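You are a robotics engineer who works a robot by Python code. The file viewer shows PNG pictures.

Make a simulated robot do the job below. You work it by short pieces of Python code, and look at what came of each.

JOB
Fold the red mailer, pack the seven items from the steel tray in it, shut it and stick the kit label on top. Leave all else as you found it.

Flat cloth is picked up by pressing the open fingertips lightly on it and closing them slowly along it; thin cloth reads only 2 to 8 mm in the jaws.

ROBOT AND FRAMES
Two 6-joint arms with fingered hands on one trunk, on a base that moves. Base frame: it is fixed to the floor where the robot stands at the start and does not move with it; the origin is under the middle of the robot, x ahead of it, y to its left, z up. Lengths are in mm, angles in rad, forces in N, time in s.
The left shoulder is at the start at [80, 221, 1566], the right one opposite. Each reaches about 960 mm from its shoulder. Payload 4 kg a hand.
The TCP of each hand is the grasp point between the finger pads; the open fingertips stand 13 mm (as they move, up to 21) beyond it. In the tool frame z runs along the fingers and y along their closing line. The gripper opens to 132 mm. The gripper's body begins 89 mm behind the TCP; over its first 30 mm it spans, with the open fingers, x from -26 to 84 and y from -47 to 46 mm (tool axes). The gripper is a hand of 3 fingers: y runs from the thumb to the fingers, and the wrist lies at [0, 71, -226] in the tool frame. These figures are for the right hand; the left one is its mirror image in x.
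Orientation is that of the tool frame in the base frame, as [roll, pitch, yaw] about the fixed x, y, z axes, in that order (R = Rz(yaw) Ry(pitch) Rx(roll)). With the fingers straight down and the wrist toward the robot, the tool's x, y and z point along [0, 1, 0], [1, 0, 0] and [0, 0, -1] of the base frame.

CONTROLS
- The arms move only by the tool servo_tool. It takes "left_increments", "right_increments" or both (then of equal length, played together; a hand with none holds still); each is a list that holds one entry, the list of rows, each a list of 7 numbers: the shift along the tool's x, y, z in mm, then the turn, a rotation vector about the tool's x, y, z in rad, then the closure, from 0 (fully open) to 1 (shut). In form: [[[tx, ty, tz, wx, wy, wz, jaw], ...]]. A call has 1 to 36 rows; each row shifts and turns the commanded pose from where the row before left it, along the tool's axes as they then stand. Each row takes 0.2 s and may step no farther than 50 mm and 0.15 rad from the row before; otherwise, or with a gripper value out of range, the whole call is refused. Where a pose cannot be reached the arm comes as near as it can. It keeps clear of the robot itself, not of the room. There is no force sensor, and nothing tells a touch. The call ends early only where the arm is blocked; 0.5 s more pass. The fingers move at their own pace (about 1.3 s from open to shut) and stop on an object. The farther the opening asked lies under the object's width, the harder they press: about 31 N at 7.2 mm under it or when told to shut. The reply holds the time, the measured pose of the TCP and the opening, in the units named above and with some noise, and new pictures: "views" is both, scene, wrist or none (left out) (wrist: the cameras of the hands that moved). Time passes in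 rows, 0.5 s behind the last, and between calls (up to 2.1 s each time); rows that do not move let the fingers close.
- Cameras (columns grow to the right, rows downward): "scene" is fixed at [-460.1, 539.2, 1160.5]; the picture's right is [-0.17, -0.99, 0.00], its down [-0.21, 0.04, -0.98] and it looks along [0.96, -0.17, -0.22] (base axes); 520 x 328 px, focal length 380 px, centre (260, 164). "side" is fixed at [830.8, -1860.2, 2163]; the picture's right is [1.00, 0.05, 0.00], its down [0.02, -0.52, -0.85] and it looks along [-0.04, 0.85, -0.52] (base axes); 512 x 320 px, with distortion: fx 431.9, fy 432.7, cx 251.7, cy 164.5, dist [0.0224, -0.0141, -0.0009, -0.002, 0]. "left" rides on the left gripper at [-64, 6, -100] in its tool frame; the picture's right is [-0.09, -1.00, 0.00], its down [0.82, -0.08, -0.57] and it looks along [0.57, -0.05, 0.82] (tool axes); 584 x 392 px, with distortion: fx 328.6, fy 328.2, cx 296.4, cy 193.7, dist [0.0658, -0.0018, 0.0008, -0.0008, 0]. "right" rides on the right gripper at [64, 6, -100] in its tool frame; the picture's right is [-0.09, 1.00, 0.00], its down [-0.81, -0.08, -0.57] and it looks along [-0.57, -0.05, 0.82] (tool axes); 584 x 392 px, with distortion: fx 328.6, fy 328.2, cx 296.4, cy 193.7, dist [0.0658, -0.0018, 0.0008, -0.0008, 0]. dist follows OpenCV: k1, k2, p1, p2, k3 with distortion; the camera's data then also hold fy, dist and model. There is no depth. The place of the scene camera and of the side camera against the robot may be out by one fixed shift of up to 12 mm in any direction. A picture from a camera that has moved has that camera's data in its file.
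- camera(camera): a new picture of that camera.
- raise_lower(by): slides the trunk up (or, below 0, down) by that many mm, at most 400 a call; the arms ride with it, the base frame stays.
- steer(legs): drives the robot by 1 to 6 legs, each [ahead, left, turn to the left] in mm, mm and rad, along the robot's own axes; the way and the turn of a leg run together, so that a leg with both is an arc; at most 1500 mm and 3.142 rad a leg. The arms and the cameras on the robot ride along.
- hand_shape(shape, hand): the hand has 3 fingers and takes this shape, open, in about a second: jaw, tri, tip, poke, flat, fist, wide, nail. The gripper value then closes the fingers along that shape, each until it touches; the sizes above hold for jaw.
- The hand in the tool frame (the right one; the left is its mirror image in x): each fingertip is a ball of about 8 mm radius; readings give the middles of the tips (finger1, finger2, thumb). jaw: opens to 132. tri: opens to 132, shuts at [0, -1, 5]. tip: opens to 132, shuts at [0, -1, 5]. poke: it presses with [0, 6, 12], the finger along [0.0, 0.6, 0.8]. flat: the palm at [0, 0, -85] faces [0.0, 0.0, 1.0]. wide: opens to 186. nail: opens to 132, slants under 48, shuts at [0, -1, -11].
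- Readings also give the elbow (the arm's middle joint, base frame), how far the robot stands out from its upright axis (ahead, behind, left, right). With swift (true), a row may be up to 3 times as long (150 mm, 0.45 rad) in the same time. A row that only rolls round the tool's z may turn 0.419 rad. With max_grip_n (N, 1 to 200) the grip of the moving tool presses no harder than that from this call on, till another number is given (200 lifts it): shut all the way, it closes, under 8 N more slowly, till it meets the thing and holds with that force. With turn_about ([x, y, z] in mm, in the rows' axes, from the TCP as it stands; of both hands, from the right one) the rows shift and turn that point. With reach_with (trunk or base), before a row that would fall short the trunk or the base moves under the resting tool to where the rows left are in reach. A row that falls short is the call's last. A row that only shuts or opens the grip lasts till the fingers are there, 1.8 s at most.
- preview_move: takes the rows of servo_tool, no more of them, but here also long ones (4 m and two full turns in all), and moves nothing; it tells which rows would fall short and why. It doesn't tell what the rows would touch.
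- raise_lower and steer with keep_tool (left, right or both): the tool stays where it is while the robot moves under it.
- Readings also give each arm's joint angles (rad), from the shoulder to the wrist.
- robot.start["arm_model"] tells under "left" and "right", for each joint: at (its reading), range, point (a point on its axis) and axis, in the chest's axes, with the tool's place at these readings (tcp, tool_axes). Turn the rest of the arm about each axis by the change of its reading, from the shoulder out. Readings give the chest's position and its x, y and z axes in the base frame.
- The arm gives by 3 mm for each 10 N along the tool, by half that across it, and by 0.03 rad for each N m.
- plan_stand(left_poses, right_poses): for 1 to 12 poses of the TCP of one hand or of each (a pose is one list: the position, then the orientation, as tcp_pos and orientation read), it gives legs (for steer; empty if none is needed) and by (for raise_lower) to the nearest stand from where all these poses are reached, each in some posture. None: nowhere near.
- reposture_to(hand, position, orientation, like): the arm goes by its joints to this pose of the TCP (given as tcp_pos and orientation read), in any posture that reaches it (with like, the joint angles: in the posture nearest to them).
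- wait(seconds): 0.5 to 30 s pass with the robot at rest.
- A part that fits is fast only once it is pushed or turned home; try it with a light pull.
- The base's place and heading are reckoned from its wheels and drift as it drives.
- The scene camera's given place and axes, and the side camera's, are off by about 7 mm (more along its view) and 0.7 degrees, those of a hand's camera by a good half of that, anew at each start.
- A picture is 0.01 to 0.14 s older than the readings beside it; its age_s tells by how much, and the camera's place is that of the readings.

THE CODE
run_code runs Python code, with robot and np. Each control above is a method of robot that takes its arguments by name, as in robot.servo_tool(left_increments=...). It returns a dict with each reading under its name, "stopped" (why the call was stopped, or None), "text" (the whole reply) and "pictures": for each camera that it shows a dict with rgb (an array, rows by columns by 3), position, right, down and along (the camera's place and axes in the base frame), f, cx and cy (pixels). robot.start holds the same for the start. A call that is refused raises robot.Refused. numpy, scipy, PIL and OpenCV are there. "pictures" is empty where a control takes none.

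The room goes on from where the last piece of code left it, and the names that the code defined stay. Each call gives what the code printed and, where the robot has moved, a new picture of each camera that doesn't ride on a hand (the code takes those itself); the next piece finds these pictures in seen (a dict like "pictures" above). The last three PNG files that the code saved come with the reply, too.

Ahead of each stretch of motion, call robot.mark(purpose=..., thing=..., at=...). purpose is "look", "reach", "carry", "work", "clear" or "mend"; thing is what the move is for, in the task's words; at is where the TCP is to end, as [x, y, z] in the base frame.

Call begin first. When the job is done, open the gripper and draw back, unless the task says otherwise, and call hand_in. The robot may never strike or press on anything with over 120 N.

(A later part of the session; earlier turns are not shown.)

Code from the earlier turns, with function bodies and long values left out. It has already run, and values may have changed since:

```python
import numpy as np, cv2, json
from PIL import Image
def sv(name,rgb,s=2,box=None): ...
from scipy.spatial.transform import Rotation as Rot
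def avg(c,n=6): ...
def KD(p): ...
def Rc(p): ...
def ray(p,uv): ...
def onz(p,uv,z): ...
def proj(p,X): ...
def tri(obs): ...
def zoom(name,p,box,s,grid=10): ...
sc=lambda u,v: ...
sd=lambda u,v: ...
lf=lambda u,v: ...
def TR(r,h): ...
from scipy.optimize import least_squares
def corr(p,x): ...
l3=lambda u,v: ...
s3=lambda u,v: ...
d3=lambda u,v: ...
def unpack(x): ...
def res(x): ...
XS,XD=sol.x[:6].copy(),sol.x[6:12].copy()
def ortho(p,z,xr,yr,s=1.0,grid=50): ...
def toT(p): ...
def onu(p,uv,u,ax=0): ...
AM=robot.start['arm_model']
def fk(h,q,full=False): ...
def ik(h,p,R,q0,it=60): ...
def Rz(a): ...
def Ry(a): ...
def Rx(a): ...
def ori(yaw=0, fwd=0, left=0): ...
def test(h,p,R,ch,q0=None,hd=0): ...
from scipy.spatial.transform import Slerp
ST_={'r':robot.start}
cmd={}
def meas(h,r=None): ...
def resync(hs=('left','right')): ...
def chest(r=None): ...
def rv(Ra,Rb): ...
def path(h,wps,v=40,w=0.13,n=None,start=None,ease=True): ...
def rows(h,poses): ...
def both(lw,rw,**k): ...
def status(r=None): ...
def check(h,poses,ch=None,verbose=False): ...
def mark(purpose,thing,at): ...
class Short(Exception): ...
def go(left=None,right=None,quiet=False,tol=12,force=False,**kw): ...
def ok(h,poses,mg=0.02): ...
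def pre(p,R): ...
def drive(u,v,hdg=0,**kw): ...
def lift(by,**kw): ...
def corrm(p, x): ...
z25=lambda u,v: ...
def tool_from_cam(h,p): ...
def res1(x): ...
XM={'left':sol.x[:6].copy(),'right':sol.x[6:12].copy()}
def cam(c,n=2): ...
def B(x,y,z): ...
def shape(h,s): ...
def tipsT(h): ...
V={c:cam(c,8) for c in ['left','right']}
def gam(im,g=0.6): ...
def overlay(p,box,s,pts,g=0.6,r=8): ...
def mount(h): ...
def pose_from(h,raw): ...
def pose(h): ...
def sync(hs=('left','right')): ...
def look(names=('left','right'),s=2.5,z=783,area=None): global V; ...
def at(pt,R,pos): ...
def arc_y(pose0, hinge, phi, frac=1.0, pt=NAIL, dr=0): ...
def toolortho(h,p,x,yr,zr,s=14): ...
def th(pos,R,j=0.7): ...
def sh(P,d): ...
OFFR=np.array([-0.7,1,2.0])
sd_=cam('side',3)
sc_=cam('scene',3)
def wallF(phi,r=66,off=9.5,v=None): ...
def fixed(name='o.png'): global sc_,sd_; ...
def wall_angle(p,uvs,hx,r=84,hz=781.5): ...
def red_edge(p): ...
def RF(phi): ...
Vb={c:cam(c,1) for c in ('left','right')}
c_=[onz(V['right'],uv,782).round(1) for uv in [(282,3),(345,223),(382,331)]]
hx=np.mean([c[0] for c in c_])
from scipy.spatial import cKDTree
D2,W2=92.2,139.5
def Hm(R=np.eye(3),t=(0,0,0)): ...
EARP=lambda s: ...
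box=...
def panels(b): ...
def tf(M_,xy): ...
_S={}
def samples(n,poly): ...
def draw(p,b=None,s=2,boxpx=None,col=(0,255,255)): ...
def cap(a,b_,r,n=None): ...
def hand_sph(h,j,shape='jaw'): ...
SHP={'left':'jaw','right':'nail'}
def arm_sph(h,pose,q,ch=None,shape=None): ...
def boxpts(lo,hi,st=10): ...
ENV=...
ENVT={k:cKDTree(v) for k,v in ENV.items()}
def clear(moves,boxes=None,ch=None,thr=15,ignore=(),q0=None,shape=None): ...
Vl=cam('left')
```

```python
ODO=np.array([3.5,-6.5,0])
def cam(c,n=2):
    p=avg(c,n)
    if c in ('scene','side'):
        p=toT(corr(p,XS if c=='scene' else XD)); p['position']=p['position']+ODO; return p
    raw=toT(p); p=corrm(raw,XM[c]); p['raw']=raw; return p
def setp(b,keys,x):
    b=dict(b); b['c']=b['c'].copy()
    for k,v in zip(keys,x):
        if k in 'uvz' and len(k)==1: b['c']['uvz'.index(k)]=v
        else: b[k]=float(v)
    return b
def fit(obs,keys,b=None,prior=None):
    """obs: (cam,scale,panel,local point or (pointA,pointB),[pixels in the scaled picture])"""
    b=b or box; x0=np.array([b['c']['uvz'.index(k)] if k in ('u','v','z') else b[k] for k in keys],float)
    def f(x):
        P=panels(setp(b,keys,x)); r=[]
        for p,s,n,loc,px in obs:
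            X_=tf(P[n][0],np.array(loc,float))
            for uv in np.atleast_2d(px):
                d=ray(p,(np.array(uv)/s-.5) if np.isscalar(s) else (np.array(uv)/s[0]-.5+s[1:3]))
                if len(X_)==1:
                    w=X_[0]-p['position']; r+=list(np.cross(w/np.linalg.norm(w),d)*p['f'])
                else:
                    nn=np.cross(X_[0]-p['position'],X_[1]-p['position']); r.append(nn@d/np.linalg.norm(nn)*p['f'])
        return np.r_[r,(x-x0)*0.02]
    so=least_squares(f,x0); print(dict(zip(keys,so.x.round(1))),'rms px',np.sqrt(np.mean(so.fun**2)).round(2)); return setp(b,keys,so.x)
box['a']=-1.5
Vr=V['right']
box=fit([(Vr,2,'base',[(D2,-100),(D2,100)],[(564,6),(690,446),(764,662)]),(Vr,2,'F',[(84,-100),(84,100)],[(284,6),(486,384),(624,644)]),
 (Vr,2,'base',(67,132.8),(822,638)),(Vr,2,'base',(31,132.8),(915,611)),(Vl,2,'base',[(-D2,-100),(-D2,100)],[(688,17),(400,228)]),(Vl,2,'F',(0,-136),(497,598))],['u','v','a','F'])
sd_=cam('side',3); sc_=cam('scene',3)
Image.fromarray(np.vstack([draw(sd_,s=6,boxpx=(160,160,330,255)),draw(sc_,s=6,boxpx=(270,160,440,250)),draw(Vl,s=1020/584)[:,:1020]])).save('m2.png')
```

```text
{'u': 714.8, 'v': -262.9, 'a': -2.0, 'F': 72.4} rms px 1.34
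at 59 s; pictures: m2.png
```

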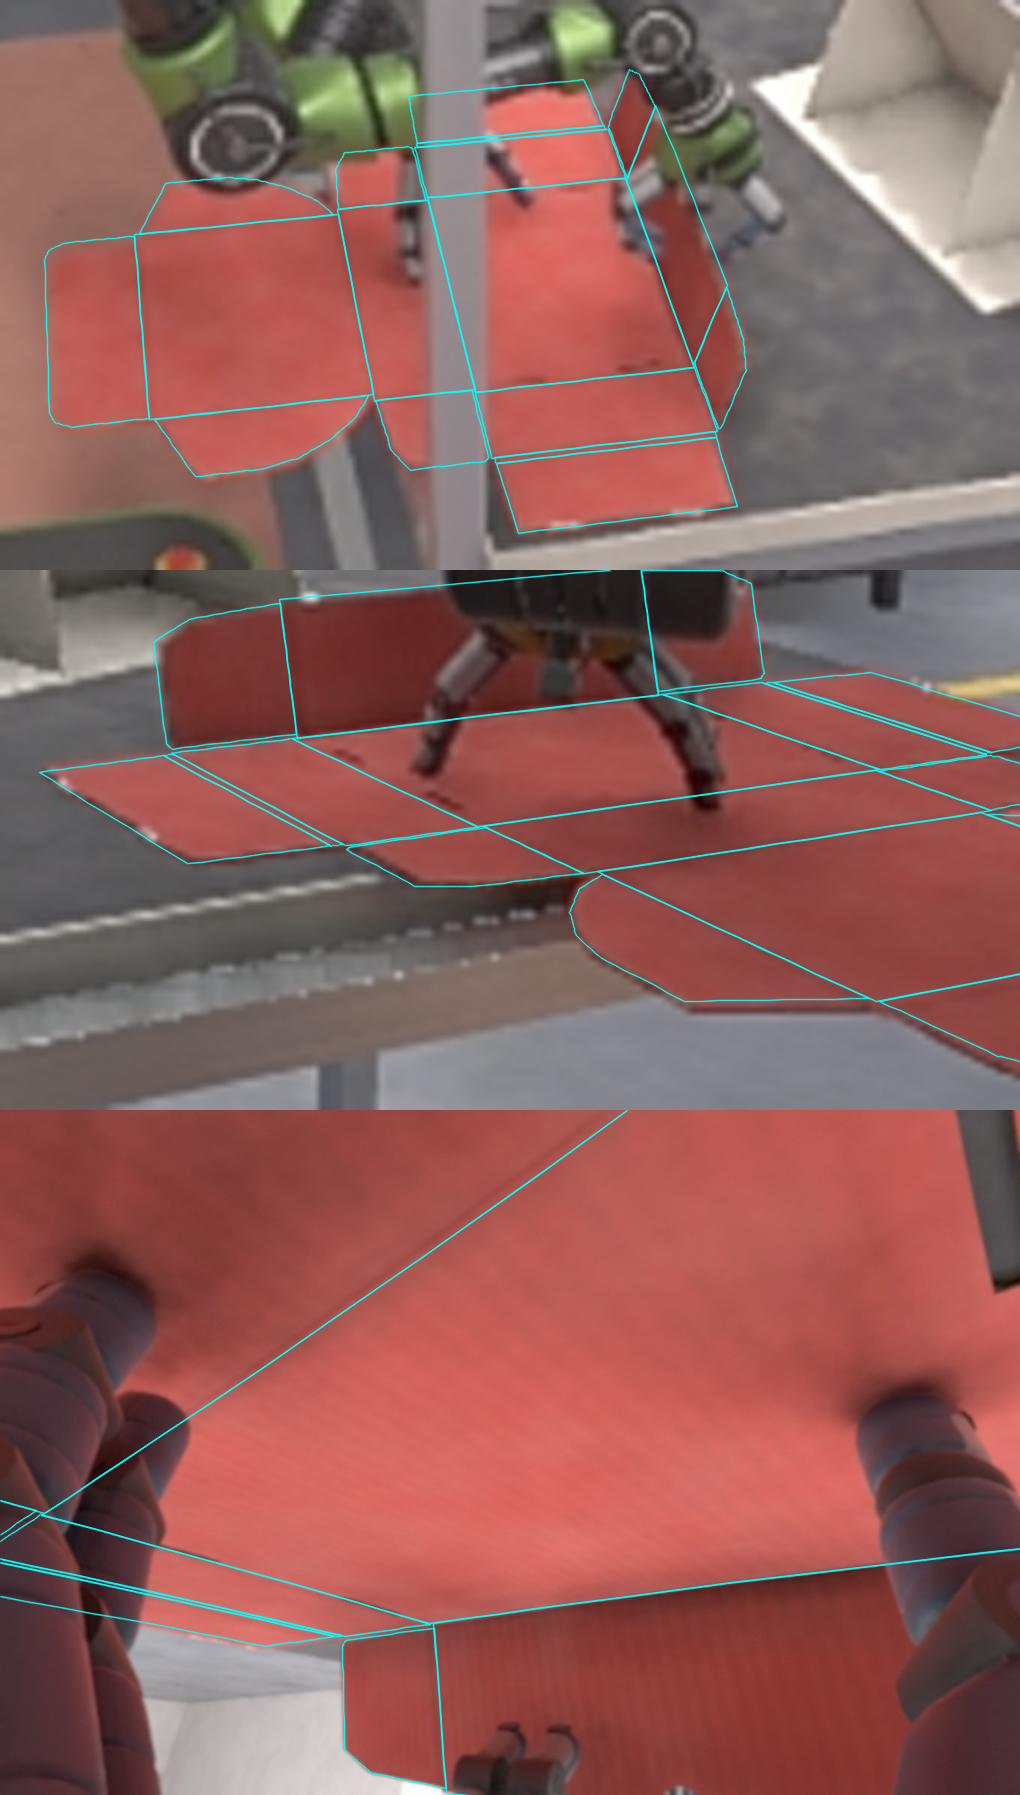

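```python
import time
def BP(x,y,z,b=None): b=b or box; return b['c']+Rz(b['a'])@np.array([x,y,z-0.8])
def PP(n,x,y,z=0,b=None): return tf(panels(b or box)[n][0],np.array([[x,y,z]],float))[0]
bA=dict(box,c=np.array([718.,-135,781.3]),a=0.0)
CH=(np.array([233,-122,1330.]),np.eye(3))
FM=np.array([0,74,5.])
def push(phi,b,e=17):
    r=np.interp(phi,[0,25,60],[112,108,68]); roll=np.interp(phi,[0,90,140],[0,85,115]); y=np.interp(phi,[0,60],[62,50])
    R=Rz(b['a'])@Ry(roll)@Rz(8)@ori(-90,0,-(90+np.interp(phi,[0,90,140],[e,e,24])))
    p=PP('K',r,-y,-10,dict(b,K=phi)); return [at(FM,R,p),R,0.0]
RHo=ori(172,0,45)@Rx(0)
TIPN=np.array([0,0,-11.])
hold=[at(TIPN,RHo,BP(15,-100,14,bA)),RHo,1.0]
phis=list(range(0,106,7))
qL=[0.2,-0.2,0,0.6,-1.5,-1.5,0]
for q0 in ([0.2,0,0,0.6,-1.5,-1.5,0],[0.2,0,0,0.6,-1.5,-1.5,-2],[0.2,0,0,0.6,1.5,1.5,1]):
    q,ep,er,P=test('left',*push(0,bA)[:2],CH[0],q0); print(q,ep,P[3],P[5])
    if ep<1 and q[5]<0: qL=q
q=clear({'left':[push(a,bA) for a in phis],'right':[hold]},[dict(bA,K=a) for a in phis],CH,q0={'left':qL},thr=22)
RH3=ori(172,0,20); hold2=[at(TIPN,RH3,BP(20,-245,12,bA)),RH3,1.0]
phis=list(range(56,141,7))
clear({'left':[push(a,bA) for a in phis],'right':[hold2]},[dict(bA,K=a) for a in phis],CH,q0={'left':qL},thr=22)
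```

```text
[ 0.25 -0.23  0.    1.07  1.19 -1.39 -2.29] 0.006907100411161533 [260.2   87.32 956.5 ] [483.2  144.45 700.7 ]
[ 0.25 -0.23  0.    1.07  1.19 -1.39 -2.29] 0.007352615656976849 [260.2   87.32 956.5 ] [483.2  144.45 700.7 ]
[ 0.7  -0.4   0.    1.65  2.86  1.92  1.03] 256.75674940274604 [224.72  28.87 969.46] [464.23 230.89 827.14]
r.fore-DR -20@6 | r.wrist-DR -8@14 | r.neck-DR -3@15 | r.f1tip-base -2@15 | l.f2tip-K -1@15 | l.f1tip-L 1@0 | l.f2tip-L 1@5 | l.f1tip-K 2@8 | l.f2-K 5@15 | l.f2-L 5@4 | r.thtip-base 5@15 | l.f1-L 6@2 | r.f1-base 6@0 | l.f1-K 7@12 | r.f1-table 7@15 | r.elbow-T 7@4 | l.wrist-bar 9@0 | r.th-base 10@15 | r.th-table 10@0 | l.f2-bar 12@0 | r.cam-SR 13@0 | r.f2tip-base 14@0 | r.cam-sR 14@0 | r.cam-table 14@15 | l.palm-bar 15@0 | l.neck-bar 17@0 | r.cam-IR 17@0 | l.f2tip-bar 18@0 | r.f1-SR 19@0 | r.th-F 19@15 | r.th-FR 20@15 | l.f2-DL 21@0 | r.f1tip-SR 21@0
{'left': ('miss 15.6 margin 0.00', [0.12, -0.33, 0.0, 1.78, 1.39, -2.01, -0.07]), 'right': ('miss 0.0 margin 0.02', [0.11, -0.07, 0.0, 1.74, 0.69, -1.03, -2.98])}
l.f2tip-K -3@12 | r.f1tip-IR 0@0 | l.f1tip-K 2@0 | l.f1tip-L 2@0 | r.thtip-IR 3@12 | l.f2-K 4@12 | r.f2-KR 6@12 | l.f1-K 7@4 | l.f1-L 7@4 | r.f2tip-sR 8@0 | r.f2tip-IR 8@12 | r.f1-IR 10@0 | r.f1-table 11@0 | r.f2tip-SR 11@0 | r.th-IR 12@12 | r.thtip-sR 13@12 | r.th-table 13@12 | l.f2tip-L 15@0 | l.f2-L 15@0 | r.f2-IR 18@0 | r.f1tip-sR 19@0 | r.f2-sR 19@0 | r.f2-table 19@0 | r.thtip-SR 19@12 | r.f2-SR 21@0
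{'left': ('miss 15.6 margin 0.00', [0.08, -0.24, 0.0, 1.75, 1.54, -1.96, 0.4]), 'right': ('miss 54.5 margin 0.00', [0.28, -0.01, 0.0, 1.82, 0.38, -1.19, -3.0])}
at 59 s; pictures: none, as the robot has not moved
```

```python
def cloud(bs,names):
    return np.vstack([tf(panels(b)[k][0],samples(k,panels(b)[k][1])[::2]) for b in bs for k in names])
sweep=cKDTree(np.vstack([cloud([dict(bA,K=a) for a in range(0,142,3)],['K','KR','L','DR','T']),cloud([bA],['F','FR']),ENV['post'],ENV['stand']]))
def hold_eval(x,ch,tree,h='right',shape='nail',j=1.0,q0=None,b=None):
    yaw,fw,lf_,X_,Y_=x; R=ori(yaw,fw,lf_); hs=hand_sph(h,j,shape)
    tp=np.vstack([v for k,v in hs.items() if 'tip' in k]); w=tp[:,:3]@R.T; i=np.argmin(w[:,2]); p=BP(X_,Y_,10.5,b or bA)-w[i]
    o,q,e=arm_sph(h,[p,R,j],q0 if q0 is not None else [0.2,0.1,0,1.5,0.5,-1.2,np.clip(-np.radians(yaw),-2.9,2.9)],ch,shape)
    rg=np.array(AM[h]['range']); mg=np.delete(np.minimum(q-rg[:,0],rg[:,1]-q),2).min()
    al=np.vstack(list(o.values())); d=(tree.query(al[:,:3])[0]-al[:,3]).min()
    nt=np.vstack([v for k,v in o.items() if 'tip' not in k and k not in ('upper','elbow')]); dt=(nt[:,2]-nt[:,3]).min()-782
    return min(d,dt*2.5,(mg-0.05)*200,50-e*50),d,dt,mg,q,p,R
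rng=np.random.default_rng(0); res_=[]
for k in range(2500):
    x=[rng.uniform(-170,170),rng.uniform(-40,40),rng.uniform(10,70),rng.uniform(-10,65),rng.uniform(-115,-100)]
    r_=hold_eval(x,CH,sweep); res_.append((r_[0],x,r_))
res_.sort(key=lambda t:-t[0])
for s_,x,r_ in res_[:14]: print(round(s_,1),np.round(x),np.round(r_[1:4],2),r_[4])
```

```text
-12.8 [-163.   -2.   55.   51. -111.] [-12.77   0.26   0.35] [ 0.2   0.09  0.    1.44  1.24 -1.12  2.66]
-13.4 [ -18.   30.   63.   51. -112.] [-13.43   2.41   0.08] [ 0.25  0.13  0.    1.3   1.23 -1.92  0.07]
-14.2 [-151.    8.   57.   60. -110.] [-14.18  -5.14   0.71] [ 0.18  0.07  0.    1.39  1.52 -1.    2.29]
-14.3 [-144.   -3.   59.   44. -105.] [-13.07  -5.72   0.76] [ 0.19  0.15  0.    1.28  1.53 -1.25  2.24]
-15.6 [-131.   -6.   52.   50. -105.] [-15.62  -5.46   0.64] [ 0.17  0.2   0.    1.27  1.47 -1.37  2.09]
-15.8 [ 165.  -11.   56.   -5. -114.] [-15.78  -3.55   0.04] [ 0.19  0.03  0.    1.58  0.84 -1.26 -2.96]
-16.2 [-101.  -37.   40.   48. -107.] [-16.2   -5.37   0.07] [ 0.08  0.66  0.    0.54  1.28 -1.94  1.73]
-16.6 [ 142.   22.   56.   -3. -113.] [-16.62  -6.33   0.71] [ 0.11 -0.24  0.    1.85  0.42 -0.79 -2.21]
-16.6 [-107.  -35.   43.   49. -113.] [-16.63  -5.1    0.11] [ 0.1   0.62  0.    0.59  1.31 -1.89  1.81]
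-17.1 [  54.  -37.   44.   46. -110.] [-17.07   4.05   0.02] [-0.05  0.9   0.    0.21 -0.08 -1.99 -1.49]
-17.4 [  10.   37.   58.   46. -111.] [-14.55  -6.97   0.24] [ 0.2   0.11  0.    1.44  0.89 -1.77 -0.27]
-17.6 [ 164.   -5.   56.   56. -103.] [-17.63  -3.4    0.11] [ 0.14  0.14  0.    1.46  0.81 -1.1  -2.89]
-17.7 [-131.   -2.   53.   59. -102.] [-13.96  -7.1    0.69] [ 0.17  0.19  0.    1.26  1.52 -1.32  2.04]
-17.8 [-165.  -13.   57.   14. -114.] [-10.03  -7.1    0.28] [ 0.23  0.12  0.    1.4   1.21 -1.33  2.72]
at 59 s; pictures: none, as the robot has not moved
```

```python
sweep1=cKDTree(np.vstack([cloud([dict(bA,K=a) for a in range(0,106,3)],['K','KR','L','DR','T']),cloud([bA],['F','FR']),ENV['post'],ENV['stand']]))
for CHx in (CH,(np.array([233,-122,1400.]),np.eye(3))):
  for tree,Yr,Lr in ((sweep1,(-112,-95),(10,70)),(sweep,(-290,-230),(-10,45))):
    res_=[]
    for k in range(900):
        x=[rng.uniform(70,175),rng.uniform(-45,25),rng.uniform(*Lr),rng.uniform(-40,50),rng.uniform(*Yr)]
        r_=hold_eval(x,CHx,tree); res_.append((r_[0],x,r_))
    res_.sort(key=lambda t:-t[0])
    for s_,x,r_ in res_[:6]: print(round(s_,1),np.round(x),np.round(r_[1:4],2),r_[4])
    print()
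```

```text
-12.1 [ 148.    6.   54.  -15. -105.] [-12.14   1.07   0.53] [ 0.13 -0.14  0.    1.8   0.54 -1.05 -2.47]
-12.6 [ 151.    3.   52.  -26. -102.] [-12.62   2.46   0.45] [ 0.11 -0.15  0.    1.83  0.54 -1.08 -2.55]
-12.6 [ 143.   19.   56.    6. -111.] [-12.64  -4.89   0.74] [ 0.11 -0.2   0.    1.82  0.45 -0.83 -2.26]
-14.9 [ 168.   -7.   56.   10. -101.] [-14.86  -3.01   0.02] [ 0.16  0.03  0.    1.59  0.86 -1.16 -2.98]
-15.9 [ 148.    4.   59.   -2. -108.] [-15.94  -4.24   0.45] [ 0.17 -0.08  0.    1.71  0.66 -1.08 -2.55]
-16.3 [ 146.   16.   56.   17. -102.] [-16.27  -3.74   0.67] [ 0.09 -0.15  0.    1.78  0.48 -0.86 -2.33]

16.6 [ 148.    5.   30.    0. -287.] [16.62  7.68  0.19] [ 0.41 -0.01  0.    1.8   0.32 -1.22 -2.82]
12.2 [ 139.    8.   31.   43. -281.] [12.17  6.32  0.43] [ 0.34  0.07  0.    1.71  0.2  -1.19 -2.57]
10.3 [ 134.   17.   38.   29. -253.] [10.25  5.15  0.6 ] [ 0.35 -0.04  0.    1.79  0.27 -1.08 -2.4 ]
9.7 [ 136.   16.   42.   41. -268.] [17.89  3.89  0.51] [ 0.41  0.02  0.    1.7   0.38 -1.11 -2.49]
9.7 [ 142.   25.   40.   49. -268.] [9.65 9.72 0.44] [ 0.4  -0.07  0.    1.75  0.42 -0.87 -2.56]
9.1 [ 154.    2.   35.   35. -273.] [10.26  7.48  0.1 ] [ 0.38  0.1   0.    1.66  0.45 -1.23 -2.91]

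-5.3 [ 163.    5.   51.   23. -107.] [-5.34  5.61  0.03] [ 0.12 -0.04  0.    1.48  0.78 -0.8  -2.97]
-8.4 [ 160.  -13.   54.   23. -109.] [-8.35 -0.38  0.01] [ 0.14  0.17  0.    1.25  0.77 -1.13 -2.99]
-12.0 [151.  -4.  59.   7. -99.] [-2.2  -4.81  0.24] [ 0.13 -0.06  0.    1.49  0.76 -1.02 -2.77]
-13.2 [ 161.  -14.   53.   -5. -102.] [-13.2   -0.11   0.01] [ 0.13  0.09  0.    1.34  0.77 -1.15 -2.99]
-14.6 [ 142.    3.   58.   38. -111.] [-10.59  -5.85   0.51] [ 0.11 -0.03  0.    1.48  0.61 -0.96 -2.49]
-15.0 [ 161.    4.   47.    9. -107.] [-15.02   8.86   0.13] [ 0.09 -0.07  0.    1.55  0.66 -0.83 -2.87]

27.5 [ 131.   24.   29.   24. -281.] [27.89 10.98  0.66] [ 0.35 -0.11  0.    1.65  0.11 -0.76 -2.34]
24.2 [ 137.   15.   28.   16. -279.] [26.93  9.68  0.46] [ 0.35 -0.07  0.    1.64  0.17 -0.88 -2.54]
21.6 [ 141.   13.   25.   35. -284.] [21.6  11.27  0.38] [ 0.32 -0.01  0.    1.59  0.16 -0.87 -2.62]
20.2 [ 144.   13.   37.   29. -280.] [21.81  8.08  0.22] [ 0.42  0.01  0.    1.53  0.45 -0.91 -2.78]
19.2 [ 140.   12.   29.   34. -265.] [19.15  9.11  0.44] [ 0.3  -0.01  0.    1.59  0.18 -0.9  -2.56]
18.3 [ 115.   25.   25.  -26. -285.] [18.38  7.31  0.78] [ 0.35 -0.22  0.    1.79 -0.1  -0.89 -2.02]
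at 59 s; pictures: none, as the robot has not moved
```

```python
from scipy.optimize import minimize
sweep1=cKDTree(np.vstack([cloud([dict(bA,K=a) for a in range(0,100,3)],['K','KR','L','DR','T']),cloud([bA],['F','FR']),ENV['post'],ENV['stand']]))
def opt(fun,x0s,lo,hi,it=250):
    best=None
    for x0 in x0s:
        so=minimize(lambda x:-fun(np.clip(x,lo,hi))[0],x0,method='Nelder-Mead',options=dict(maxfev=it,initial_simplex=np.vstack([x0,x0+np.eye(len(x0))*6])))
        if best is None or so.fun<best.fun: best=so
    x=np.clip(best.x,lo,hi); return x,fun(x)
for v_,z_ in ((-122,1400),(-122,1450),(-180,1330),(-180,1400)):
    CHx=(np.array([233,v_,z_*1.]),np.eye(3))
    x,r_=opt(lambda x:hold_eval(x,CHx,sweep1),[np.array([160,3,51,23,-108.]),np.array([165,-15,50,40,-108.])],[70,-45,10,-40,-112],[200,30,70,60,-95])
    print(v_,z_,x.round(),np.round(r_[:4],2),r_[4])
```

```text
-122 1400 [ 161.    9.   53.   17. -112.] [2.39 2.39 0.96 0.06] [ 0.14 -0.08  0.    1.5   0.81 -0.76 -2.94]
-122 1450 [ 154.    4.   54.   17. -109.] [6.66 6.66 2.7  0.08] [ 0.14  0.02  0.    1.27  0.8  -0.76 -2.92]
-180 1330 [ 170.   -9.   50.   -1. -107.] [18.34 18.34  7.36  0.14] [-0.01 -0.    0.    1.66  0.7  -1.1  -2.86]
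-180 1400 [ 158.   -0.   52.   11. -112.] [11.03 11.03  4.41  0.28] [-0.01 -0.01  0.    1.47  0.65 -0.84 -2.72]
at 59 s; pictures: none, as the robot has not moved
```

```python
bA=dict(box,c=np.array([712.,-141,781.3]),a=-10.0)
sweep1=cKDTree(np.vstack([cloud([dict(bA,K=a) for a in range(0,104,3)],['K','KR','L','DR','T']),cloud([bA],['F','FR']),ENV['post'],ENV['stand']]))
sweep=cKDTree(np.vstack([cloud([dict(bA,K=a) for a in range(0,144,3)],['K','KR','L','DR','T']),cloud([bA],['F','FR']),ENV['post'],ENV['stand']]))
CH=(np.array([233,-122,1340.]),np.eye(3))
x1,h1=opt(lambda x:hold_eval(x,CH,sweep1),[np.array([160,-5,50,5,-106.]),np.array([150,0,50,20,-106.])],[70,-45,10,-40,-108],[200,30,70,60,-95]); print(x1.round(),np.round(h1[:4],2),h1[4])
x2,h2=opt(lambda x:hold_eval(x,CH,sweep),[np.array([145,5,32,10,-265.])],[70,-45,10,-40,-275],[200,30,70,60,-95]); print(x2.round(),np.round(h2[:4],2),h2[4])
def push(phi,b):
    r=np.interp(phi,[0,25,60],[116,110,66]); roll=np.interp(phi,[0,60,100,140],[0,50,70,85]); y=np.interp(phi,[0,60],[62,50])
    R=Rz(b['a'])@Ry(roll)@Rz(np.interp(phi,[0,100],[17,8]))@ori(-90,0,-(90+np.interp(phi,[0,60,100,140],[17,28,36,42])))
    p=PP('K',r,-y,-10,dict(b,K=phi)); return [at(FM,R,p),R,0.0]
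phis=list(range(0,103,6))
clear({'left':[push(a,bA) for a in phis],'right':[[h1[5],h1[6],1.0]]},[dict(bA,K=a) for a in phis],CH,q0={'left':qL},thr=16)
phis=list(range(56,141,7))
clear({'left':[push(a,bA) for a in phis],'right':[[h2[5],h2[6],1.0]]},[dict(bA,K=a) for a in phis],CH,q0={'left':qL},thr=16)
```

```text
[ 163.   -3.   50.    0. -108.] [16.53 16.53  6.61  0.13] [ 0.15 -0.1   0.    1.75  0.69 -1.11 -2.87]
[ 149.    6.   17.   37. -264.] [29.33 31.68 11.73  0.26] [ 0.25 -0.11  0.    1.91  0.05 -1.11 -2.74]
l.f2tip-K -4@17 | l.f2tip-L 0@3 | l.wrist-bar 0@0 | l.f1tip-L 1@1 | r.f1tip-base 2@17 | l.f1tip-K 3@9 | l.fore-DL 5@0 | l.f1-L 6@0 | l.f2-K 6@17 | l.f2-L 6@0 | r.thtip-base 6@0 | l.f2-bar 7@0 | r.th-base 7@0 | r.th-table 8@0 | r.cam-SR 9@0 | l.palm-bar 10@0 | r.cam-sR 10@0 | r.cam-table 10@17 | l.fore-T 11@2 | l.f1-K 12@9 | l.neck-bar 12@0 | r.f1-base 12@17 | r.f1-table 13@17 | r.cam-IR 13@0 | l.f2tip-bar 15@0
{'left': ('miss 0.0 margin 0.17', [0.12, -0.34, 0.0, 1.58, 1.32, -1.81, -0.72]), 'right': ('miss 0.0 margin 0.13', [0.15, -0.1, 0.0, 1.75, 0.69, -1.11, -2.87])}
l.f2tip-K -8@12 | l.f2-K 0@12 | r.f1tip-IR 1@0 | l.f1tip-K 3@0 | l.f1tip-L 3@0 | r.thtip-IR 4@12 | r.f2tip-IR 9@12 | l.wrist-bar 11@0 | l.f1-K 12@0 | l.f1-L 12@0 | r.th-IR 12@0 | l.neck-bar 13@0 | r.f1-IR 13@12 | r.f1-table 13@0 | r.f2tip-sR 13@0 | r.th-table 13@0 | l.palm-bar 14@0 | l.f2tip-L 15@12
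{'left': ('miss 0.0 margin 0.17', [0.04, -0.32, 0.0, 1.6, 1.39, -1.69, -0.39]), 'right': ('miss 0.0 margin 0.26', [0.25, -0.11, 0.0, 1.91, 0.05, -1.11, -2.74])}
at 59 s; pictures: none, as the robot has not moved
```

```python
def boxlerp(b0,b1,t): return dict(b1,c=b0['c']*(1-t)+b1['c']*t,**{k:b0[k]*(1-t)+b1[k]*t for k in b0 if k not in('c','tilt')})
def pinchF(b,y=35,r=56,j=1.0):
    R=Rz(b['a'])@ori(179)@Rx(-(90-b['F'])); return [at(np.array([0,-1,-11.]),R,PP('F',r,y,0,b))-OFFR,R,j]
OFFR=np.array([0.3,0,1.8]); bA['F']=box['F']
pp=push(0,bA); preL=[pp[0]+[25,185,150],pp[1],0.0]
g=pinchF(box,j=0.7)
R1=path('right',[g],v=28); R1+=[[g[0],g[1],j] for j in (0.85,1,1,1)]
ts=np.cumsum([.5,1,1.2,1.3,1.3,1.2,1,.5]); ts/=ts[-1]
R2=[pinchF(boxlerp(box,bA,t)) for t in ts]
L1=path('left',[(cmd['left'][0]+[-5,25,50],),((590,30,930),ori(-105,0,-55)),preL],n=len(R1)+len(R2)+1)
print(len(R1),len(L1),max(np.linalg.norm(r_[3:6]) for r_ in np.array(rows('left',L1))),max(np.linalg.norm(r_[:3]) for r_ in np.array(rows('left',L1))))
clear({'left':L1,'right':R1+R2},[box]*len(R1)+[boxlerp(box,bA,t) for t in ts],thr=18)
```

```text
9 18 0.12105402299267756 35.58925839622395
r.thtip-F 0@17 | r.f1tip-F 1@6 | r.f2tip-F 1@6 | l.th-bar 9@17 | l.thtip-base 14@0 | r.th-F 15@6 | l.f1tip-K 17@0 | r.f1-F 17@6 | r.f2-F 17@17
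{'left': ('miss 4.9 margin 0.00', [0.9, -0.01, 0.0, 1.16, 0.81, -2.01, -2.34]), 'right': ('miss 0.0 margin 0.13', [-0.4, 0.51, 0.0, 1.08, -0.22, -1.26, -2.52])}
at 59 s; pictures: none, as the robot has not moved
```

```python
preL=[np.array([490,125,880.]),Rz(8)@ori(-90,0,-78),0.0]
L1=path('left',[(cmd['left'][0]+[-5,25,50],),((580,10,905),ori(-108,0,-50)),preL],n=len(R1)+len(R2))
clear({'left':L1,'right':R1+R2},[box]*len(R1)+[boxlerp(box,bA,t) for t in ts],thr=18)
assert ok('left',L1)
mark('reach','red mailer front wall',g[0])
go(left=L1[:len(R1)],right=R1,max_grip_n=25,quiet=True); print(ST_['r']['right_finger_gap'],ST_['r']['right_fingertips'])
mark('carry','red mailer',R2[-1][0])
go(left=L1[len(R1):],right=R2)
box=dict(bA)
def show(names=('left','right'),s=2,b=None,tag='m',sb=(150,120,330,255),cb=(230,100,440,250)):
    global V,sd_,sc_
    V={c:cam(c,2) for c in names}; sd_=cam('side',3); sc_=cam('scene',3)
    if names: Image.fromarray(np.vstack([draw(V[c],b,s) for c in names])).save(tag+'1.png')
    a=draw(sd_,b,6,sb); c=draw(sc_,b,6,cb); w=max(a.shape[1],c.shape[1])
    Image.fromarray(np.vstack([np.pad(x,((0,0),(0,w-x.shape[1]),(0,0))) for x in (a,c)])).save(tag+'2.png')
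show()
```

```text
r.thtip-F 0@16 | r.f1tip-F 1@6 | r.f2tip-F 1@6 | l.thtip-base 12@0 | l.f1tip-K 15@0 | r.th-F 15@6 | r.f1-F 17@6 | r.f2-F 17@16
{'left': ('miss 16.3 margin 0.00', [0.99, -0.28, 0.0, 1.87, 0.48, -2.01, -2.29]), 'right': ('miss 0.0 margin 0.13', [-0.4, 0.51, 0.0, 1.08, -0.22, -1.26, -2.52])}
Traceback (most recent call last):
  File "code50", line 5, in <module>
    assert ok('left',L1)
           ~~^^^^^^^^^^^
AssertionError
at 59 s; pictures: none, as the robot has not moved
```

```python
_HS={}
def hs_all(h,j,shape):
    k=(h,round(j,2),shape)
    if k not in _HS: _HS[k]=np.vstack(list(hand_sph(h,j,shape).values()))
    return _HS[k]
def _rod(a,t):
    K=np.array([[0,-a[2],a[1]],[a[2],0,-a[0]],[-a[1],a[0],0]]); return np.eye(3)+np.sin(t)[:,None,None]*K+(1-np.cos(t))[:,None,None]*(K@K)
def fkN(h,Q,ch):
    m=AM[h]; n=len(Q); R=np.tile(ch[1],(n,1,1)); t=np.tile(ch[0],(n,1)); P=[];Ax=[]
    for i in range(7):
        a=np.array(m['axis'][i],float); p=np.array(m['point'][i],float); P.append(R@p+t)
        if i==2: Ax.append(P[-1]*0); continue
        a/=np.linalg.norm(a); Ax.append(R@a); Ri=_rod(a,Q[:,i]-m['at'][i]); t=np.einsum('nij,nj->ni',R,p-Ri@p)+t; R=R@Ri
    U,_,Vt=np.linalg.svd(np.array(m['tool_axes']).T)
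    return R@np.array(m['tcp'])+t,R@(U@Vt),np.array(P),np.array(Ax)
def sphN(h,Q,js,ch,shape,extra=None):
    p,R,P,Ax=fkN(h,Q,ch); out=[]
    for i in range(len(Q)):
        hs=hs_all(h,js[i],shape)[::2]
        if extra is not None: hs=np.vstack([hs,extra])
        out.append(np.c_[hs[:,:3]@R[i].T+p[i],hs[:,3],np.full(len(hs),i)])
    idx=np.arange(len(Q))
    for A_,B_,r,k in ((P[5]-Ax[5]*18,P[5]+Ax[5]*18,38,2),(P[3],P[4],42,4),(P[4],P[5],33,7),(P[3]-Ax[3]*25,P[3]+Ax[3]*25,55,2),(P[1],P[3],45,7)):
        for s in np.linspace(0,1,k): out.append(np.c_[A_*(1-s)+B_*s,np.full(len(Q),r),idx])
    return np.vstack(out),p,R
ENV['tray']=np.vstack([boxpts((680,190,783),(1135,455,795),15),boxpts((720,230,795),(1085,440,825),15)]); ENVT['tray']=cKDTree(ENV['tray'])
def qof(h,pose,q0=None,ch=None):
    c,Rch=ch or chest(); q,ep,er=ik(h,Rch.T@(pose[0]-c),Rch.T@pose[1],q0 if q0 is not None else ST_['r'][h+'_joint angles'],150); assert ep<1 and er<.005,(h,ep,er,q); return q
def plan(h,goal,start=None,q0=None,qg=None,bs=None,ch=None,other=None,margin=18,shape=None,extra=None,v=42,w=0.135,skip=(),jt=(0,1),n=None,obst=None):
    ch=ch or chest(); start=start or cmd[h]; shape=shape or SHP[h]; qa=qof(h,start,q0,ch); qb=qof(h,goal,qg if qg is not None else qa,ch)
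    pts=[cloud(bs or [box],[k for k in panels(box) if k not in skip])]+[v_ for k,v_ in ENV.items() if k not in skip]
    if obst is not None: pts.append(obst)
    tree=cKDTree(np.vstack(pts)); rg=np.array(AM[h]['range']); oh='left' if h=='right' else 'right'
    osp=np.vstack([sphN(oh,qof(oh,o,None,ch)[None],[o[2]],ch,SHP[oh])[0] for o in (other or [cmd[oh]])]); ot=cKDTree(osp[:,:3])
    s=np.linspace(0,1,22); Bz=lambda s:np.c_[(1-s)**4,4*s*(1-s)**3,6*s*s*(1-s)**2,4*s**3*(1-s),s**4]; J=lambda s:np.interp(s,jt,[start[2],goal[2]])
    base=np.linspace(qa,qb,5); act=[0,1,3,4,5,6]
    def ev(x,s=s):
        C_=base.copy(); C_[1:4,act]+=x.reshape(3,6); Q=Bz(s)@C_; sp,p,R=sphN(h,Q,J(s),ch,shape,extra)
        d=tree.query(sp[:,:3],distance_upper_bound=120)[0]-sp[:,3]; on=(sp[:,0]+sp[:,3]*.7>588)&(sp[:,1]>-590); d=np.where(on,np.minimum(d,sp[:,2]-sp[:,3]-780.5),d)
        do,io=ot.query(sp[:,:3]); d=np.minimum(d,do-osp[io,3]-sp[:,3]-12)
        d=np.minimum(d,np.where(np.abs(sp[:,1]-ch[0][1])<110+sp[:,3],sp[:,0]-sp[:,3]-(ch[0][0]-20),99))
        dm=np.full(len(s),99.); np.minimum.at(dm,sp[:,4].astype(int),d); return Q,p,R,dm
    Q,p,R,dm=ev(np.zeros(18)); need=np.minimum(margin,np.minimum(dm[0]+s*margin*9,dm[-1]+(1-s)*margin*9))
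    def f(x):
        Q,p,R,dm=ev(x); lim=np.maximum(0,0.08-np.minimum(Q-rg[:,0],rg[:,1]-Q)[1:-1,act])
        return np.r_[np.maximum(0,need-dm)*1.0,lim.ravel()*400,np.diff(p,axis=0).ravel()*0.08,np.diff(Q,axis=0).ravel()*12]
    best=None; rng=np.random.default_rng(1)
    for k in range(7):
        so=least_squares(f,rng.normal(0,0.3,18)*(k>0),diff_step=None,x_scale=0.1,max_nfev=35); viol=so.fun[:22].max()
        if best is None or so.cost<best.cost: best=so
        if best.fun[:22].max()<5: break
    sf=np.linspace(0,1,200); Q,p,R,dm=ev(best.x,sf)
    # take out the model's small offset, so that the ends are exact
    p=p+np.outer(1-sf,start[0]-p[0])+np.outer(sf,goal[0]-p[-1])
    d=np.r_[0,np.cumsum(np.maximum.reduce([np.linalg.norm(np.diff(p,axis=0),axis=1)/v,Rot.from_matrix(R[:-1].transpose(0,2,1)@R[1:]).magnitude()/w,np.abs(np.diff(Q,axis=0)).max(1)/0.2]))]
    N=n or int(np.ceil(d[-1]))+1; wt=np.ones(N); wt[0]=wt[-1]=.5; t=np.interp(np.cumsum(wt)/wt.sum()*d[-1],d,sf)
    out=[[np.array([np.interp(a,sf,p[:,k]) for k in range(3)]),Slerp(sf,Rot.from_matrix(R))(min(a,1)).as_matrix(),float(J(a))] for a in t]; out[-1]=[np.array(goal[0],float),goal[1],goal[2]]
    print(h,'plan',N,'rows, length',round(np.linalg.norm(np.diff(p,axis=0),axis=1).sum()),'clear',dm[[0,20,40,60,80,100,120,140,160,180,199]].round().tolist(),'min',dm.min().round())
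    return out
def push(phi,b,dy=0):
    r=np.interp(phi,[0,25,60],[122,112,66]); roll=np.interp(phi,[0,60,100,140],[0,50,70,85]); y=np.interp(phi,[0,60],[68,50])+dy
    R=Rz(b['a'])@Ry(roll)@Rz(np.interp(phi,[0,100],[22,8]))@ori(-90,0,-(90+np.interp(phi,[0,60,100,140],[18,28,36,42])))
    M_=panels(dict(b,K=phi))['K'][0]; p=PP('K',r,-y,-10.3,dict(b,K=phi))-M_[:3,2]*12*abs(R[:,0]@M_[:3,2]); return [at(FM,R,p),R,0.0]
t0=time.time()
for z_ in (1340,1370):
    CHx=(np.array([233,-122,z_*1.]),np.eye(3)); g0=push(0,bA); g0[0]=g0[0]-[0,0,8]
    Lp=plan('left',g0,start=[np.array([590,0,900.]),ori(-110,10,-40),0.0],qg=qL,bs=[bA],ch=CHx,other=[[h1[5],h1[6],1.0]],margin=14)
    clear({'left':Lp,'right':[[h1[5],h1[6],1.0]]},[bA],CHx,thr=12); print(np.array([p[0] for p in Lp]).round()[::2].tolist())
print(time.time()-t0)
```

```text
left plan 22 rows, length 507 clear [65.0, 69.0, 38.0, 12.0, 17.0, 0.0, 16.0, 18.0, 21.0, 12.0, 9.0] min -7.0
l.thtip-bar -6@6 | l.f1tip-DL -1@11 | l.th-bar -1@6 | l.f2tip-bar 0@12 | r.f1tip-base 2@21 | l.f1-DL 3@11 | r.thtip-base 6@0 | l.f2-bar 7@12 | r.th-base 7@0 | r.th-table 8@0 | l.f1tip-L 9@20 | l.f2tip-L 9@21 | l.wrist-bar 9@19 | r.cam-SR 9@0 | r.cam-sR 10@0 | r.cam-table 10@21
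{'left': ('miss 0.0 margin 0.07', [0.45, -0.18, 0.0, 0.93, 1.13, -1.45, -2.41]), 'right': ('miss 0.0 margin 0.13', [0.15, -0.1, 0.0, 1.75, 0.69, -1.11, -2.87])}
[[597.0, 15.0, 913.0], [598.0, 82.0, 897.0], [580.0, 113.0, 856.0], [557.0, 123.0, 814.0], [534.0, 116.0, 774.0], [510.0, 93.0, 736.0], [486.0, 47.0, 701.0], [460.0, -14.0, 673.0], [468.0, -25.0, 674.0], [489.0, -35.0, 682.0], [512.0, -52.0, 691.0]]
left plan 15 rows, length 449 clear [65.0, 12.0, 12.0, -48.0, 6.0, 12.0, 6.0, 9.0, 11.0, 9.0, 5.0] min -52.0
l.cam-DL -15@5 | l.palm-DL -10@5 | l.f1tip-L -6@5 | l.f2tip-L -6@5 | l.f2-L -6@5 | l.f2-DL -5@5 | l.f1-L -4@5 | l.f1-DL -3@5 | l.neck-DL 0@6 | r.f1tip-base 2@14 | r.thtip-base 6@0 | l.wrist-bar 7@8 | r.th-base 7@0 | r.th-table 8@0 | l.th-bar 9@3 | l.fore-DL 9@9 | r.cam-SR 9@0 | r.cam-sR 10@0 | r.cam-table 10@14 | l.thtip-bar 11@3
{'left': ('miss 0.0 margin 0.22', [0.45, -0.05, 0.0, 0.64, 1.16, -1.38, -2.56]), 'right': ('miss 0.0 margin 0.07', [0.15, -0.1, 0.0, 1.66, 0.73, -1.04, -2.93])}
[[579.0, 9.0, 886.0], [535.0, 32.0, 823.0], [500.0, 33.0, 751.0], [472.0, 14.0, 682.0], [454.0, -19.0, 636.0], [457.0, -51.0, 623.0], [487.0, -61.0, 648.0], [517.0, -55.0, 691.0]]
82.78981876373291
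at 59 s; pictures: none, as the robot has not moved
```

```python
CH=(np.array([233,-122,1365.]),np.eye(3))
preL=[np.array([520,130,870.]),Rz(20)@ori(-90,0,-52),0.0]
L1=path('left',[(cmd['left'][0]+[-5,25,50],),((600,-20,900),ori(-108,5,-40)),preL],n=len(R1)+len(R2))
qq=clear({'left':L1,'right':R1+R2},[box]*len(R1)+[boxlerp(box,bA,t) for t in ts],thr=18)
g0=push(0,bA); g0[0]=g0[0]-[0,0,7]
st=[preL[0]-[0,0,35],preL[1],0.0]
L2=path('left',[((480,135,770),Rz(24)@ori(-90,0,-68)),((470,105,690),Rz(24)@ori(-90,0,-90)),((485,30,672),Rz(18)@ori(-90,0,-102)),g0],start=st)
clear({'left':L2,'right':[[h1[5],h1[6],1.0]]},[bA],CH,thr=16,q0=qq); print(len(L2))
```

```text
r.thtip-F 0@16 | r.f1tip-F 1@6 | r.f2tip-F 1@6 | l.thtip-base 10@0 | l.f1tip-K 13@0 | r.th-F 15@6 | r.f1-F 17@6 | r.f2-F 17@16
{'left': ('miss 0.0 margin 0.18', [0.76, -0.42, 0.0, 2.16, 0.2, -1.83, -1.94]), 'right': ('miss 0.0 margin 0.13', [-0.4, 0.51, 0.0, 1.08, -0.22, -1.26, -2.52])}
l.f1tip-DL -7@4 | l.f2tip-DL -1@4 | l.f1-DL 1@4 | r.f1tip-base 2@10 | r.thtip-base 6@0 | r.th-base 7@0 | r.th-table 8@0 | l.f1tip-L 9@10 | l.f2tip-L 9@10 | r.cam-SR 9@0 | r.cam-sR 10@0 | r.cam-table 10@10 | l.fore-DL 12@10 | r.f1-base 12@10 | l.f2-L 13@10 | r.f1-table 13@10 | r.cam-IR 13@0 | l.f1-L 14@10 | l.f2-DL 14@4 | l.f2-bar 14@10
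{'left': ('miss 0.0 margin 0.21', [0.45, -0.09, 0.0, 0.71, 1.15, -1.4, -2.52]), 'right': ('miss 0.0 margin 0.08', [0.15, -0.1, 0.0, 1.67, 0.72, -1.06, -2.92])}
11
at 59 s; pictures: none, as the robot has not moved
```

```python
preL=[np.array([520,150,870.]),Rz(20)@ori(-90,0,-52),0.0]
L1=path('left',[(cmd['left'][0]+[-5,25,50],),((600,-20,900),ori(-108,5,-40)),preL],n=len(R1)+len(R2))
assert ok('left',L1)
mark('reach','red mailer front wall',g[0])
go(left=L1[:len(R1)],right=R1,max_grip_n=25,quiet=True); print(ST_['r']['right_finger_gap'],ST_['r']['right_fingertips'])
mark('carry','red mailer',R2[-1][0])
go(left=L1[len(R1):],right=R2)
box=dict(bA)
def show(names=('left','right'),s=2,b=None,tag='m',sb=(150,120,330,255),cb=(230,100,440,250)):
    global V,sd_,sc_
    V={c:cam(c,2) for c in names}; sd_=cam('side',3); sc_=cam('scene',3)
    if names: Image.fromarray(np.vstack([draw(V[c],b,s) for c in names])).save(tag+'1.png')
    a=draw(sd_,b,6,sb); c=draw(sc_,b,6,cb); w=max(a.shape[1],c.shape[1])
    Image.fromarray(np.vstack([np.pad(x,((0,0),(0,w-x.shape[1]),(0,0))) for x in (a,c)])).save(tag+'2.png')
show()
```

```text
{"left joints allow a turn about the tool's z of": [1.047, -0.524], "right joints allow a turn about the tool's z of": [1.745, 0.0]}
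0.8 [[11.9, 8.1, -12.2], [-11.9, 7.9, -12.0], [-0.5, -6.7, -14.0]]
{'left hand out of reach, approached as far as the arm can': "row 4 (row 4: the arm would meet the robot's body; short by 5.0 mm and 0.017 rad)", "left joints allow a turn about the tool's z of": [0.0, -0.349], "right joints allow a turn about the tool's z of": [1.396, -0.175]}
left [566.8  53.8 893.7] err [ 46.8 -96.2  23.7] rot [  8.7  -8.1 -16.4] gap 131.9 q [ 0.29 -0.42  0.    2.27  0.13 -1.7  -1.78]
right [ 819.9 -177.3  825.1] err [ -1.2 -52.7   2.4] rot [-0.   0.1  4.6] gap 0.0 q [-0.32  0.43  0.    1.21 -0.16 -1.29 -2.7 ]
t 63.4 chest [ 233.4 -120.1 1400.4] stopped None
Traceback (most recent call last):
  File "code53", line 8, in <module>
    go(left=L1[len(R1):],right=R2)
    ~~^^^^^^^^^^^^^^^^^^^^^^^^^^^^
  File "code13", line 19, in go
    status(r); raise Short(str(r['stopped']))
               ^^^^^^^^^^^^^^^^^^^^^^^^^^^^^^
Short: None
at 63 s; pictures: scene, side
```

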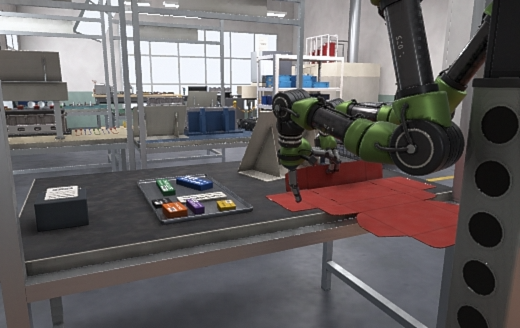

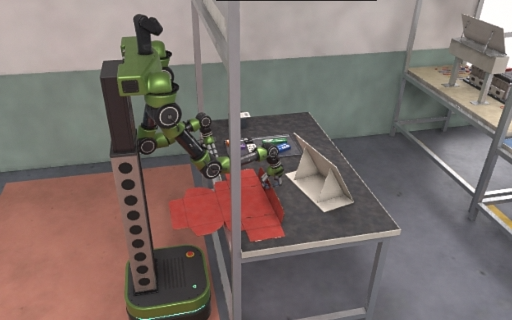

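```python
cmd['right']=list(R2[3]); sync(['left']); status()
def prev(left=None,right=None,verbose=False):
    D={h:list(p) for h,p in (('left',left),('right',right)) if p}; n=max(len(p) for p in D.values())
    for h in D: D[h]+=[D[h][-1]]*(n-len(D[h]))
    if n>36:
        idx=np.unique(np.linspace(0,n-1,36).round().astype(int)); D={h:[p[i] for i in idx] for h,p in D.items()}
    t=robot.preview_move(**{h+'_increments':[rows(h,p)] for h,p in D.items()})['text']; good='every row is in reach' in t
    if verbose or not good: print('\n'.join(l for l in t.split('\n') if 'fingertips' not in l))
    return good
_go=go
def go(left=None,right=None,**kw):
    if not prev(left,right): raise Short('preview')
    return _go(left=left,right=right,**kw)
preL=[np.array([560,170,850.]),Rz(14)@ori(-90,0,-50),0.0]
L1=path('left',[preL],n=5)
L2=path('left',[((500,175,770),Rz(20)@ori(-90,0,-68)),((478,135,690),Rz(24)@ori(-90,0,-90)),((485,30,672),Rz(18)@ori(-90,0,-102)),g0],start=preL)
clear({'left':L1+L2,'right':[R2[-1]]},[bA],thr=16)
prev(L1+L2,verbose=True)
prev([cmd['left']]+L1[1::2]+[L1[-1]]+L2[1:-4:2]+[push(a,bA) for a in range(12,141,8)],verbose=True)
```

```text
left [566.8  53.8 893.7] err [-0.7  0.1  0.6] rot [ 0.   0.  -0.1] gap 131.9 q [ 0.29 -0.42  0.    2.27  0.13 -1.7  -1.78]
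right [ 819.9 -177.3  825.1] err [-1.2  0.7  2.4] rot [-0.   0.1  0.6] gap 0.0 q [-0.32  0.43  0.    1.21 -0.16 -1.29 -2.7 ]
t 63.4 chest [ 233.4 -120.1 1400.4] stopped None
r.thtip-F 0@16 | r.f1tip-F 1@0 | r.f2tip-F 1@0 | l.f1tip-L 9@16 | l.f2tip-L 9@16 | l.f2-L 13@16 | l.f1-L 14@16 | l.f2-bar 14@16 | l.f1tip-DL 15@11 | r.th-F 15@0
{'left': ('miss 12.2 margin 0.18', [0.45, 0.02, 0.0, 0.46, 1.17, -1.33, -2.66]), 'right': ('miss 0.0 margin 0.48', [-0.4, 0.51, 0.0, 1.08, -0.22, -1.26, -2.52])}
left hand would fall short: row 1, 2, 3, 4, 5, 6, 7, 8, 9, 10, 11, 12 (row 1: the arm would meet the robot's body; short by 15.0 mm and 0.035 rad; the last pose is in reach with the trunk moved by -100.0 mm; with reach_with the robot looks for a place from which the rows are in reach)
left hand would fall short: row 2, 3, 4, 5, 6, 7, 8, 9, 10, 11, 12, 13, 14, 15 (row 2: the arm would meet the robot's body; short by 47.0 mm and 0.105 rad; another posture of the arm reaches the last pose; with reach_with the robot looks for a place from which the rows are in reach)
at 63 s; pictures: scene, side
```

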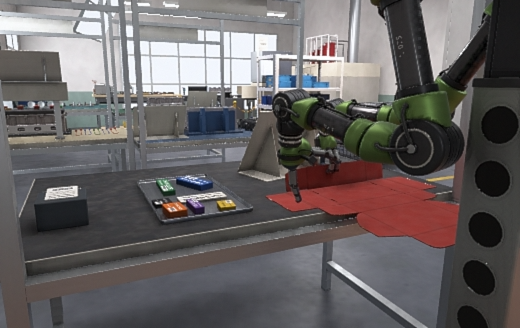

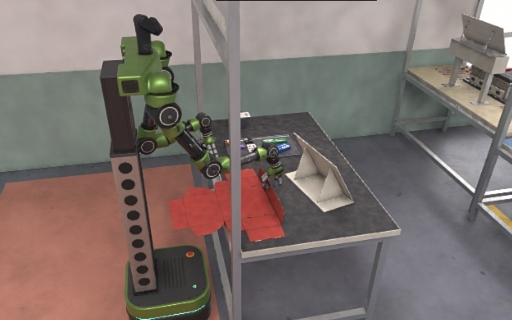

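```python
ENV['body']=boxpts((100,-232,600),(233,-12,1300),15); ENVT['body']=cKDTree(ENV['body'])
preL=[np.array([590,215,870.]),Rz(4)@ori(-90,0,-52),0.0]
L1=path('left',[((590,130,885),Rz(-4)@ori(-90,0,-49)),preL],n=5)
L2=path('left',[((515,235,790),Rz(10)@ori(-90,0,-70)),((492,170,695),Rz(16)@ori(-90,0,-90)),((492,40,672),Rz(16)@ori(-90,0,-102)),g0],start=preL)
clear({'left':L1+L2,'right':[R2[-1]]},[bA],thr=26)
clear({'left':L2,'right':[[h1[5],h1[6],1.0]]},[bA],CH,thr=26,q0={'left':[1,0,0,1.5,.3,-1.8,-2.2]})
prev(L1+L2,verbose=True)
prev(L1+L2[:-3]+[push(a,bA) for a in range(12,141,8)],verbose=True)
```

```text
r.thtip-F 0@17 | r.f1tip-F 1@0 | r.f2tip-F 1@0 | l.thtip-bar 7@6 | l.elbow-body 7@0 | l.f1tip-L 9@17 | l.f2tip-L 9@17 | l.f2-L 13@17 | l.f1-L 14@17 | l.f2-bar 14@17 | r.th-F 15@0 | l.f2tip-bar 16@17 | l.th-bar 16@6 | l.fore-DL 16@17 | r.f1-F 17@0 | r.f2-F 17@17 | l.f1tip-DL 20@12 | l.f2tip-K 24@17 | l.wrist-bar 24@17 | l.f2tip-DL 25@15 | l.f2-DL 25@16 | l.palm-bar 25@17
{'left': ('miss 15.0 margin 0.07', [0.45, 0.03, 0.0, 0.44, 1.17, -1.32, -2.66]), 'right': ('miss 0.0 margin 0.48', [-0.4, 0.51, 0.0, 1.08, -0.22, -1.26, -2.52])}
r.f1tip-base 2@12 | r.thtip-base 6@0 | l.thtip-bar 7@1 | r.th-base 7@0 | r.th-table 8@0 | l.f1tip-L 9@12 | l.f2tip-L 9@12 | r.cam-SR 9@0 | r.cam-sR 10@0 | r.cam-table 10@12 | l.fore-DL 12@12 | r.f1-base 12@12 | l.f2-L 13@12 | r.f1-table 13@12 | r.cam-IR 13@0 | l.f1-L 14@12 | l.f2-bar 14@12 | l.f2tip-bar 16@12 | l.th-bar 16@1 | r.th-F 16@0 | r.th-SR 17@12 | r.th-FR 18@0 | r.f2tip-base 19@12 | l.f1tip-DL 20@7 | r.f1-SR 21@12 | l.wrist-bar 22@12 | r.f1tip-SR 22@0 | l.f2tip-K 24@12 | l.f2tip-DL 25@10 | l.f2-DL 25@11 | l.palm-bar 25@12
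{'left': ('miss 0.2 margin 0.00', [0.45, -0.09, 0.0, 0.71, 1.15, -1.4, -2.52]), 'right': ('miss 0.0 margin 0.08', [0.15, -0.1, 0.0, 1.67, 0.72, -1.06, -2.92])}
left hand would fall short: row 14, 15 (row 14: the arm is stretched; short by 20.0 mm and 0.035 rad; the last pose is in reach with the trunk moved by -100.0 mm; with reach_with the robot looks for a place from which the rows are in reach)
left hand would fall short: row 14, 15 (row 14: the arm is stretched; short by 20.0 mm and 0.035 rad; another posture of the arm reaches the last pose; with reach_with the robot looks for a place from which the rows are in reach)
at 63 s; pictures: scene, side
```

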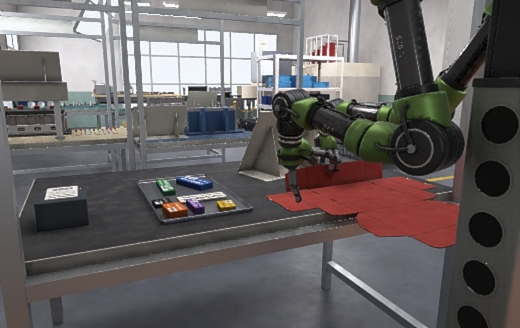

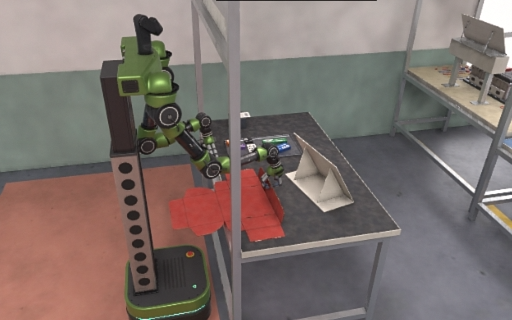

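```python
mark('carry','red mailer',R2[-1][0])
R3=path('right',[R2[-1]],n=5)
go(left=L1,right=R3)
box=dict(bA)
def show(names=('left','right'),s=2,b=None,tag='m',sb=(150,120,330,255),cb=(230,100,440,250)):
    global V,sd_,sc_
    V={c:cam(c,2) for c in names}; sd_=cam('side',3); sc_=cam('scene',3)
    if names: Image.fromarray(np.vstack([draw(V[c],b,s) for c in names])).save(tag+'1.png')
    a=draw(sd_,b,6,sb); c=draw(sc_,b,6,cb); w=max(a.shape[1],c.shape[1])
    Image.fromarray(np.vstack([np.pad(x,((0,0),(0,w-x.shape[1]),(0,0))) for x in (a,c)])).save(tag+'2.png')
show()
```

```text
{"left joints allow a turn about the tool's z of": [0.873, -0.175], "right joints allow a turn about the tool's z of": [1.222, -0.349]}
left [587.2 216.7 869.8] err [-2.8  1.7 -0.2] rot [-0.3  0.3  0.3] gap 131.9 q [ 0.76 -0.04  0.    1.84  0.17 -1.93 -2.21]
right [ 821.5 -123.9  824. ] err [0.4 0.8 1.3] rot [0.1 0.3 0.2] gap 0.0 q [-0.41  0.49  0.    1.11 -0.22 -1.29 -2.52]
t 65.1 chest [ 234.9 -119.8 1400.1] stopped None
at 65 s; pictures: scene, side, m1.png, m2.png
```

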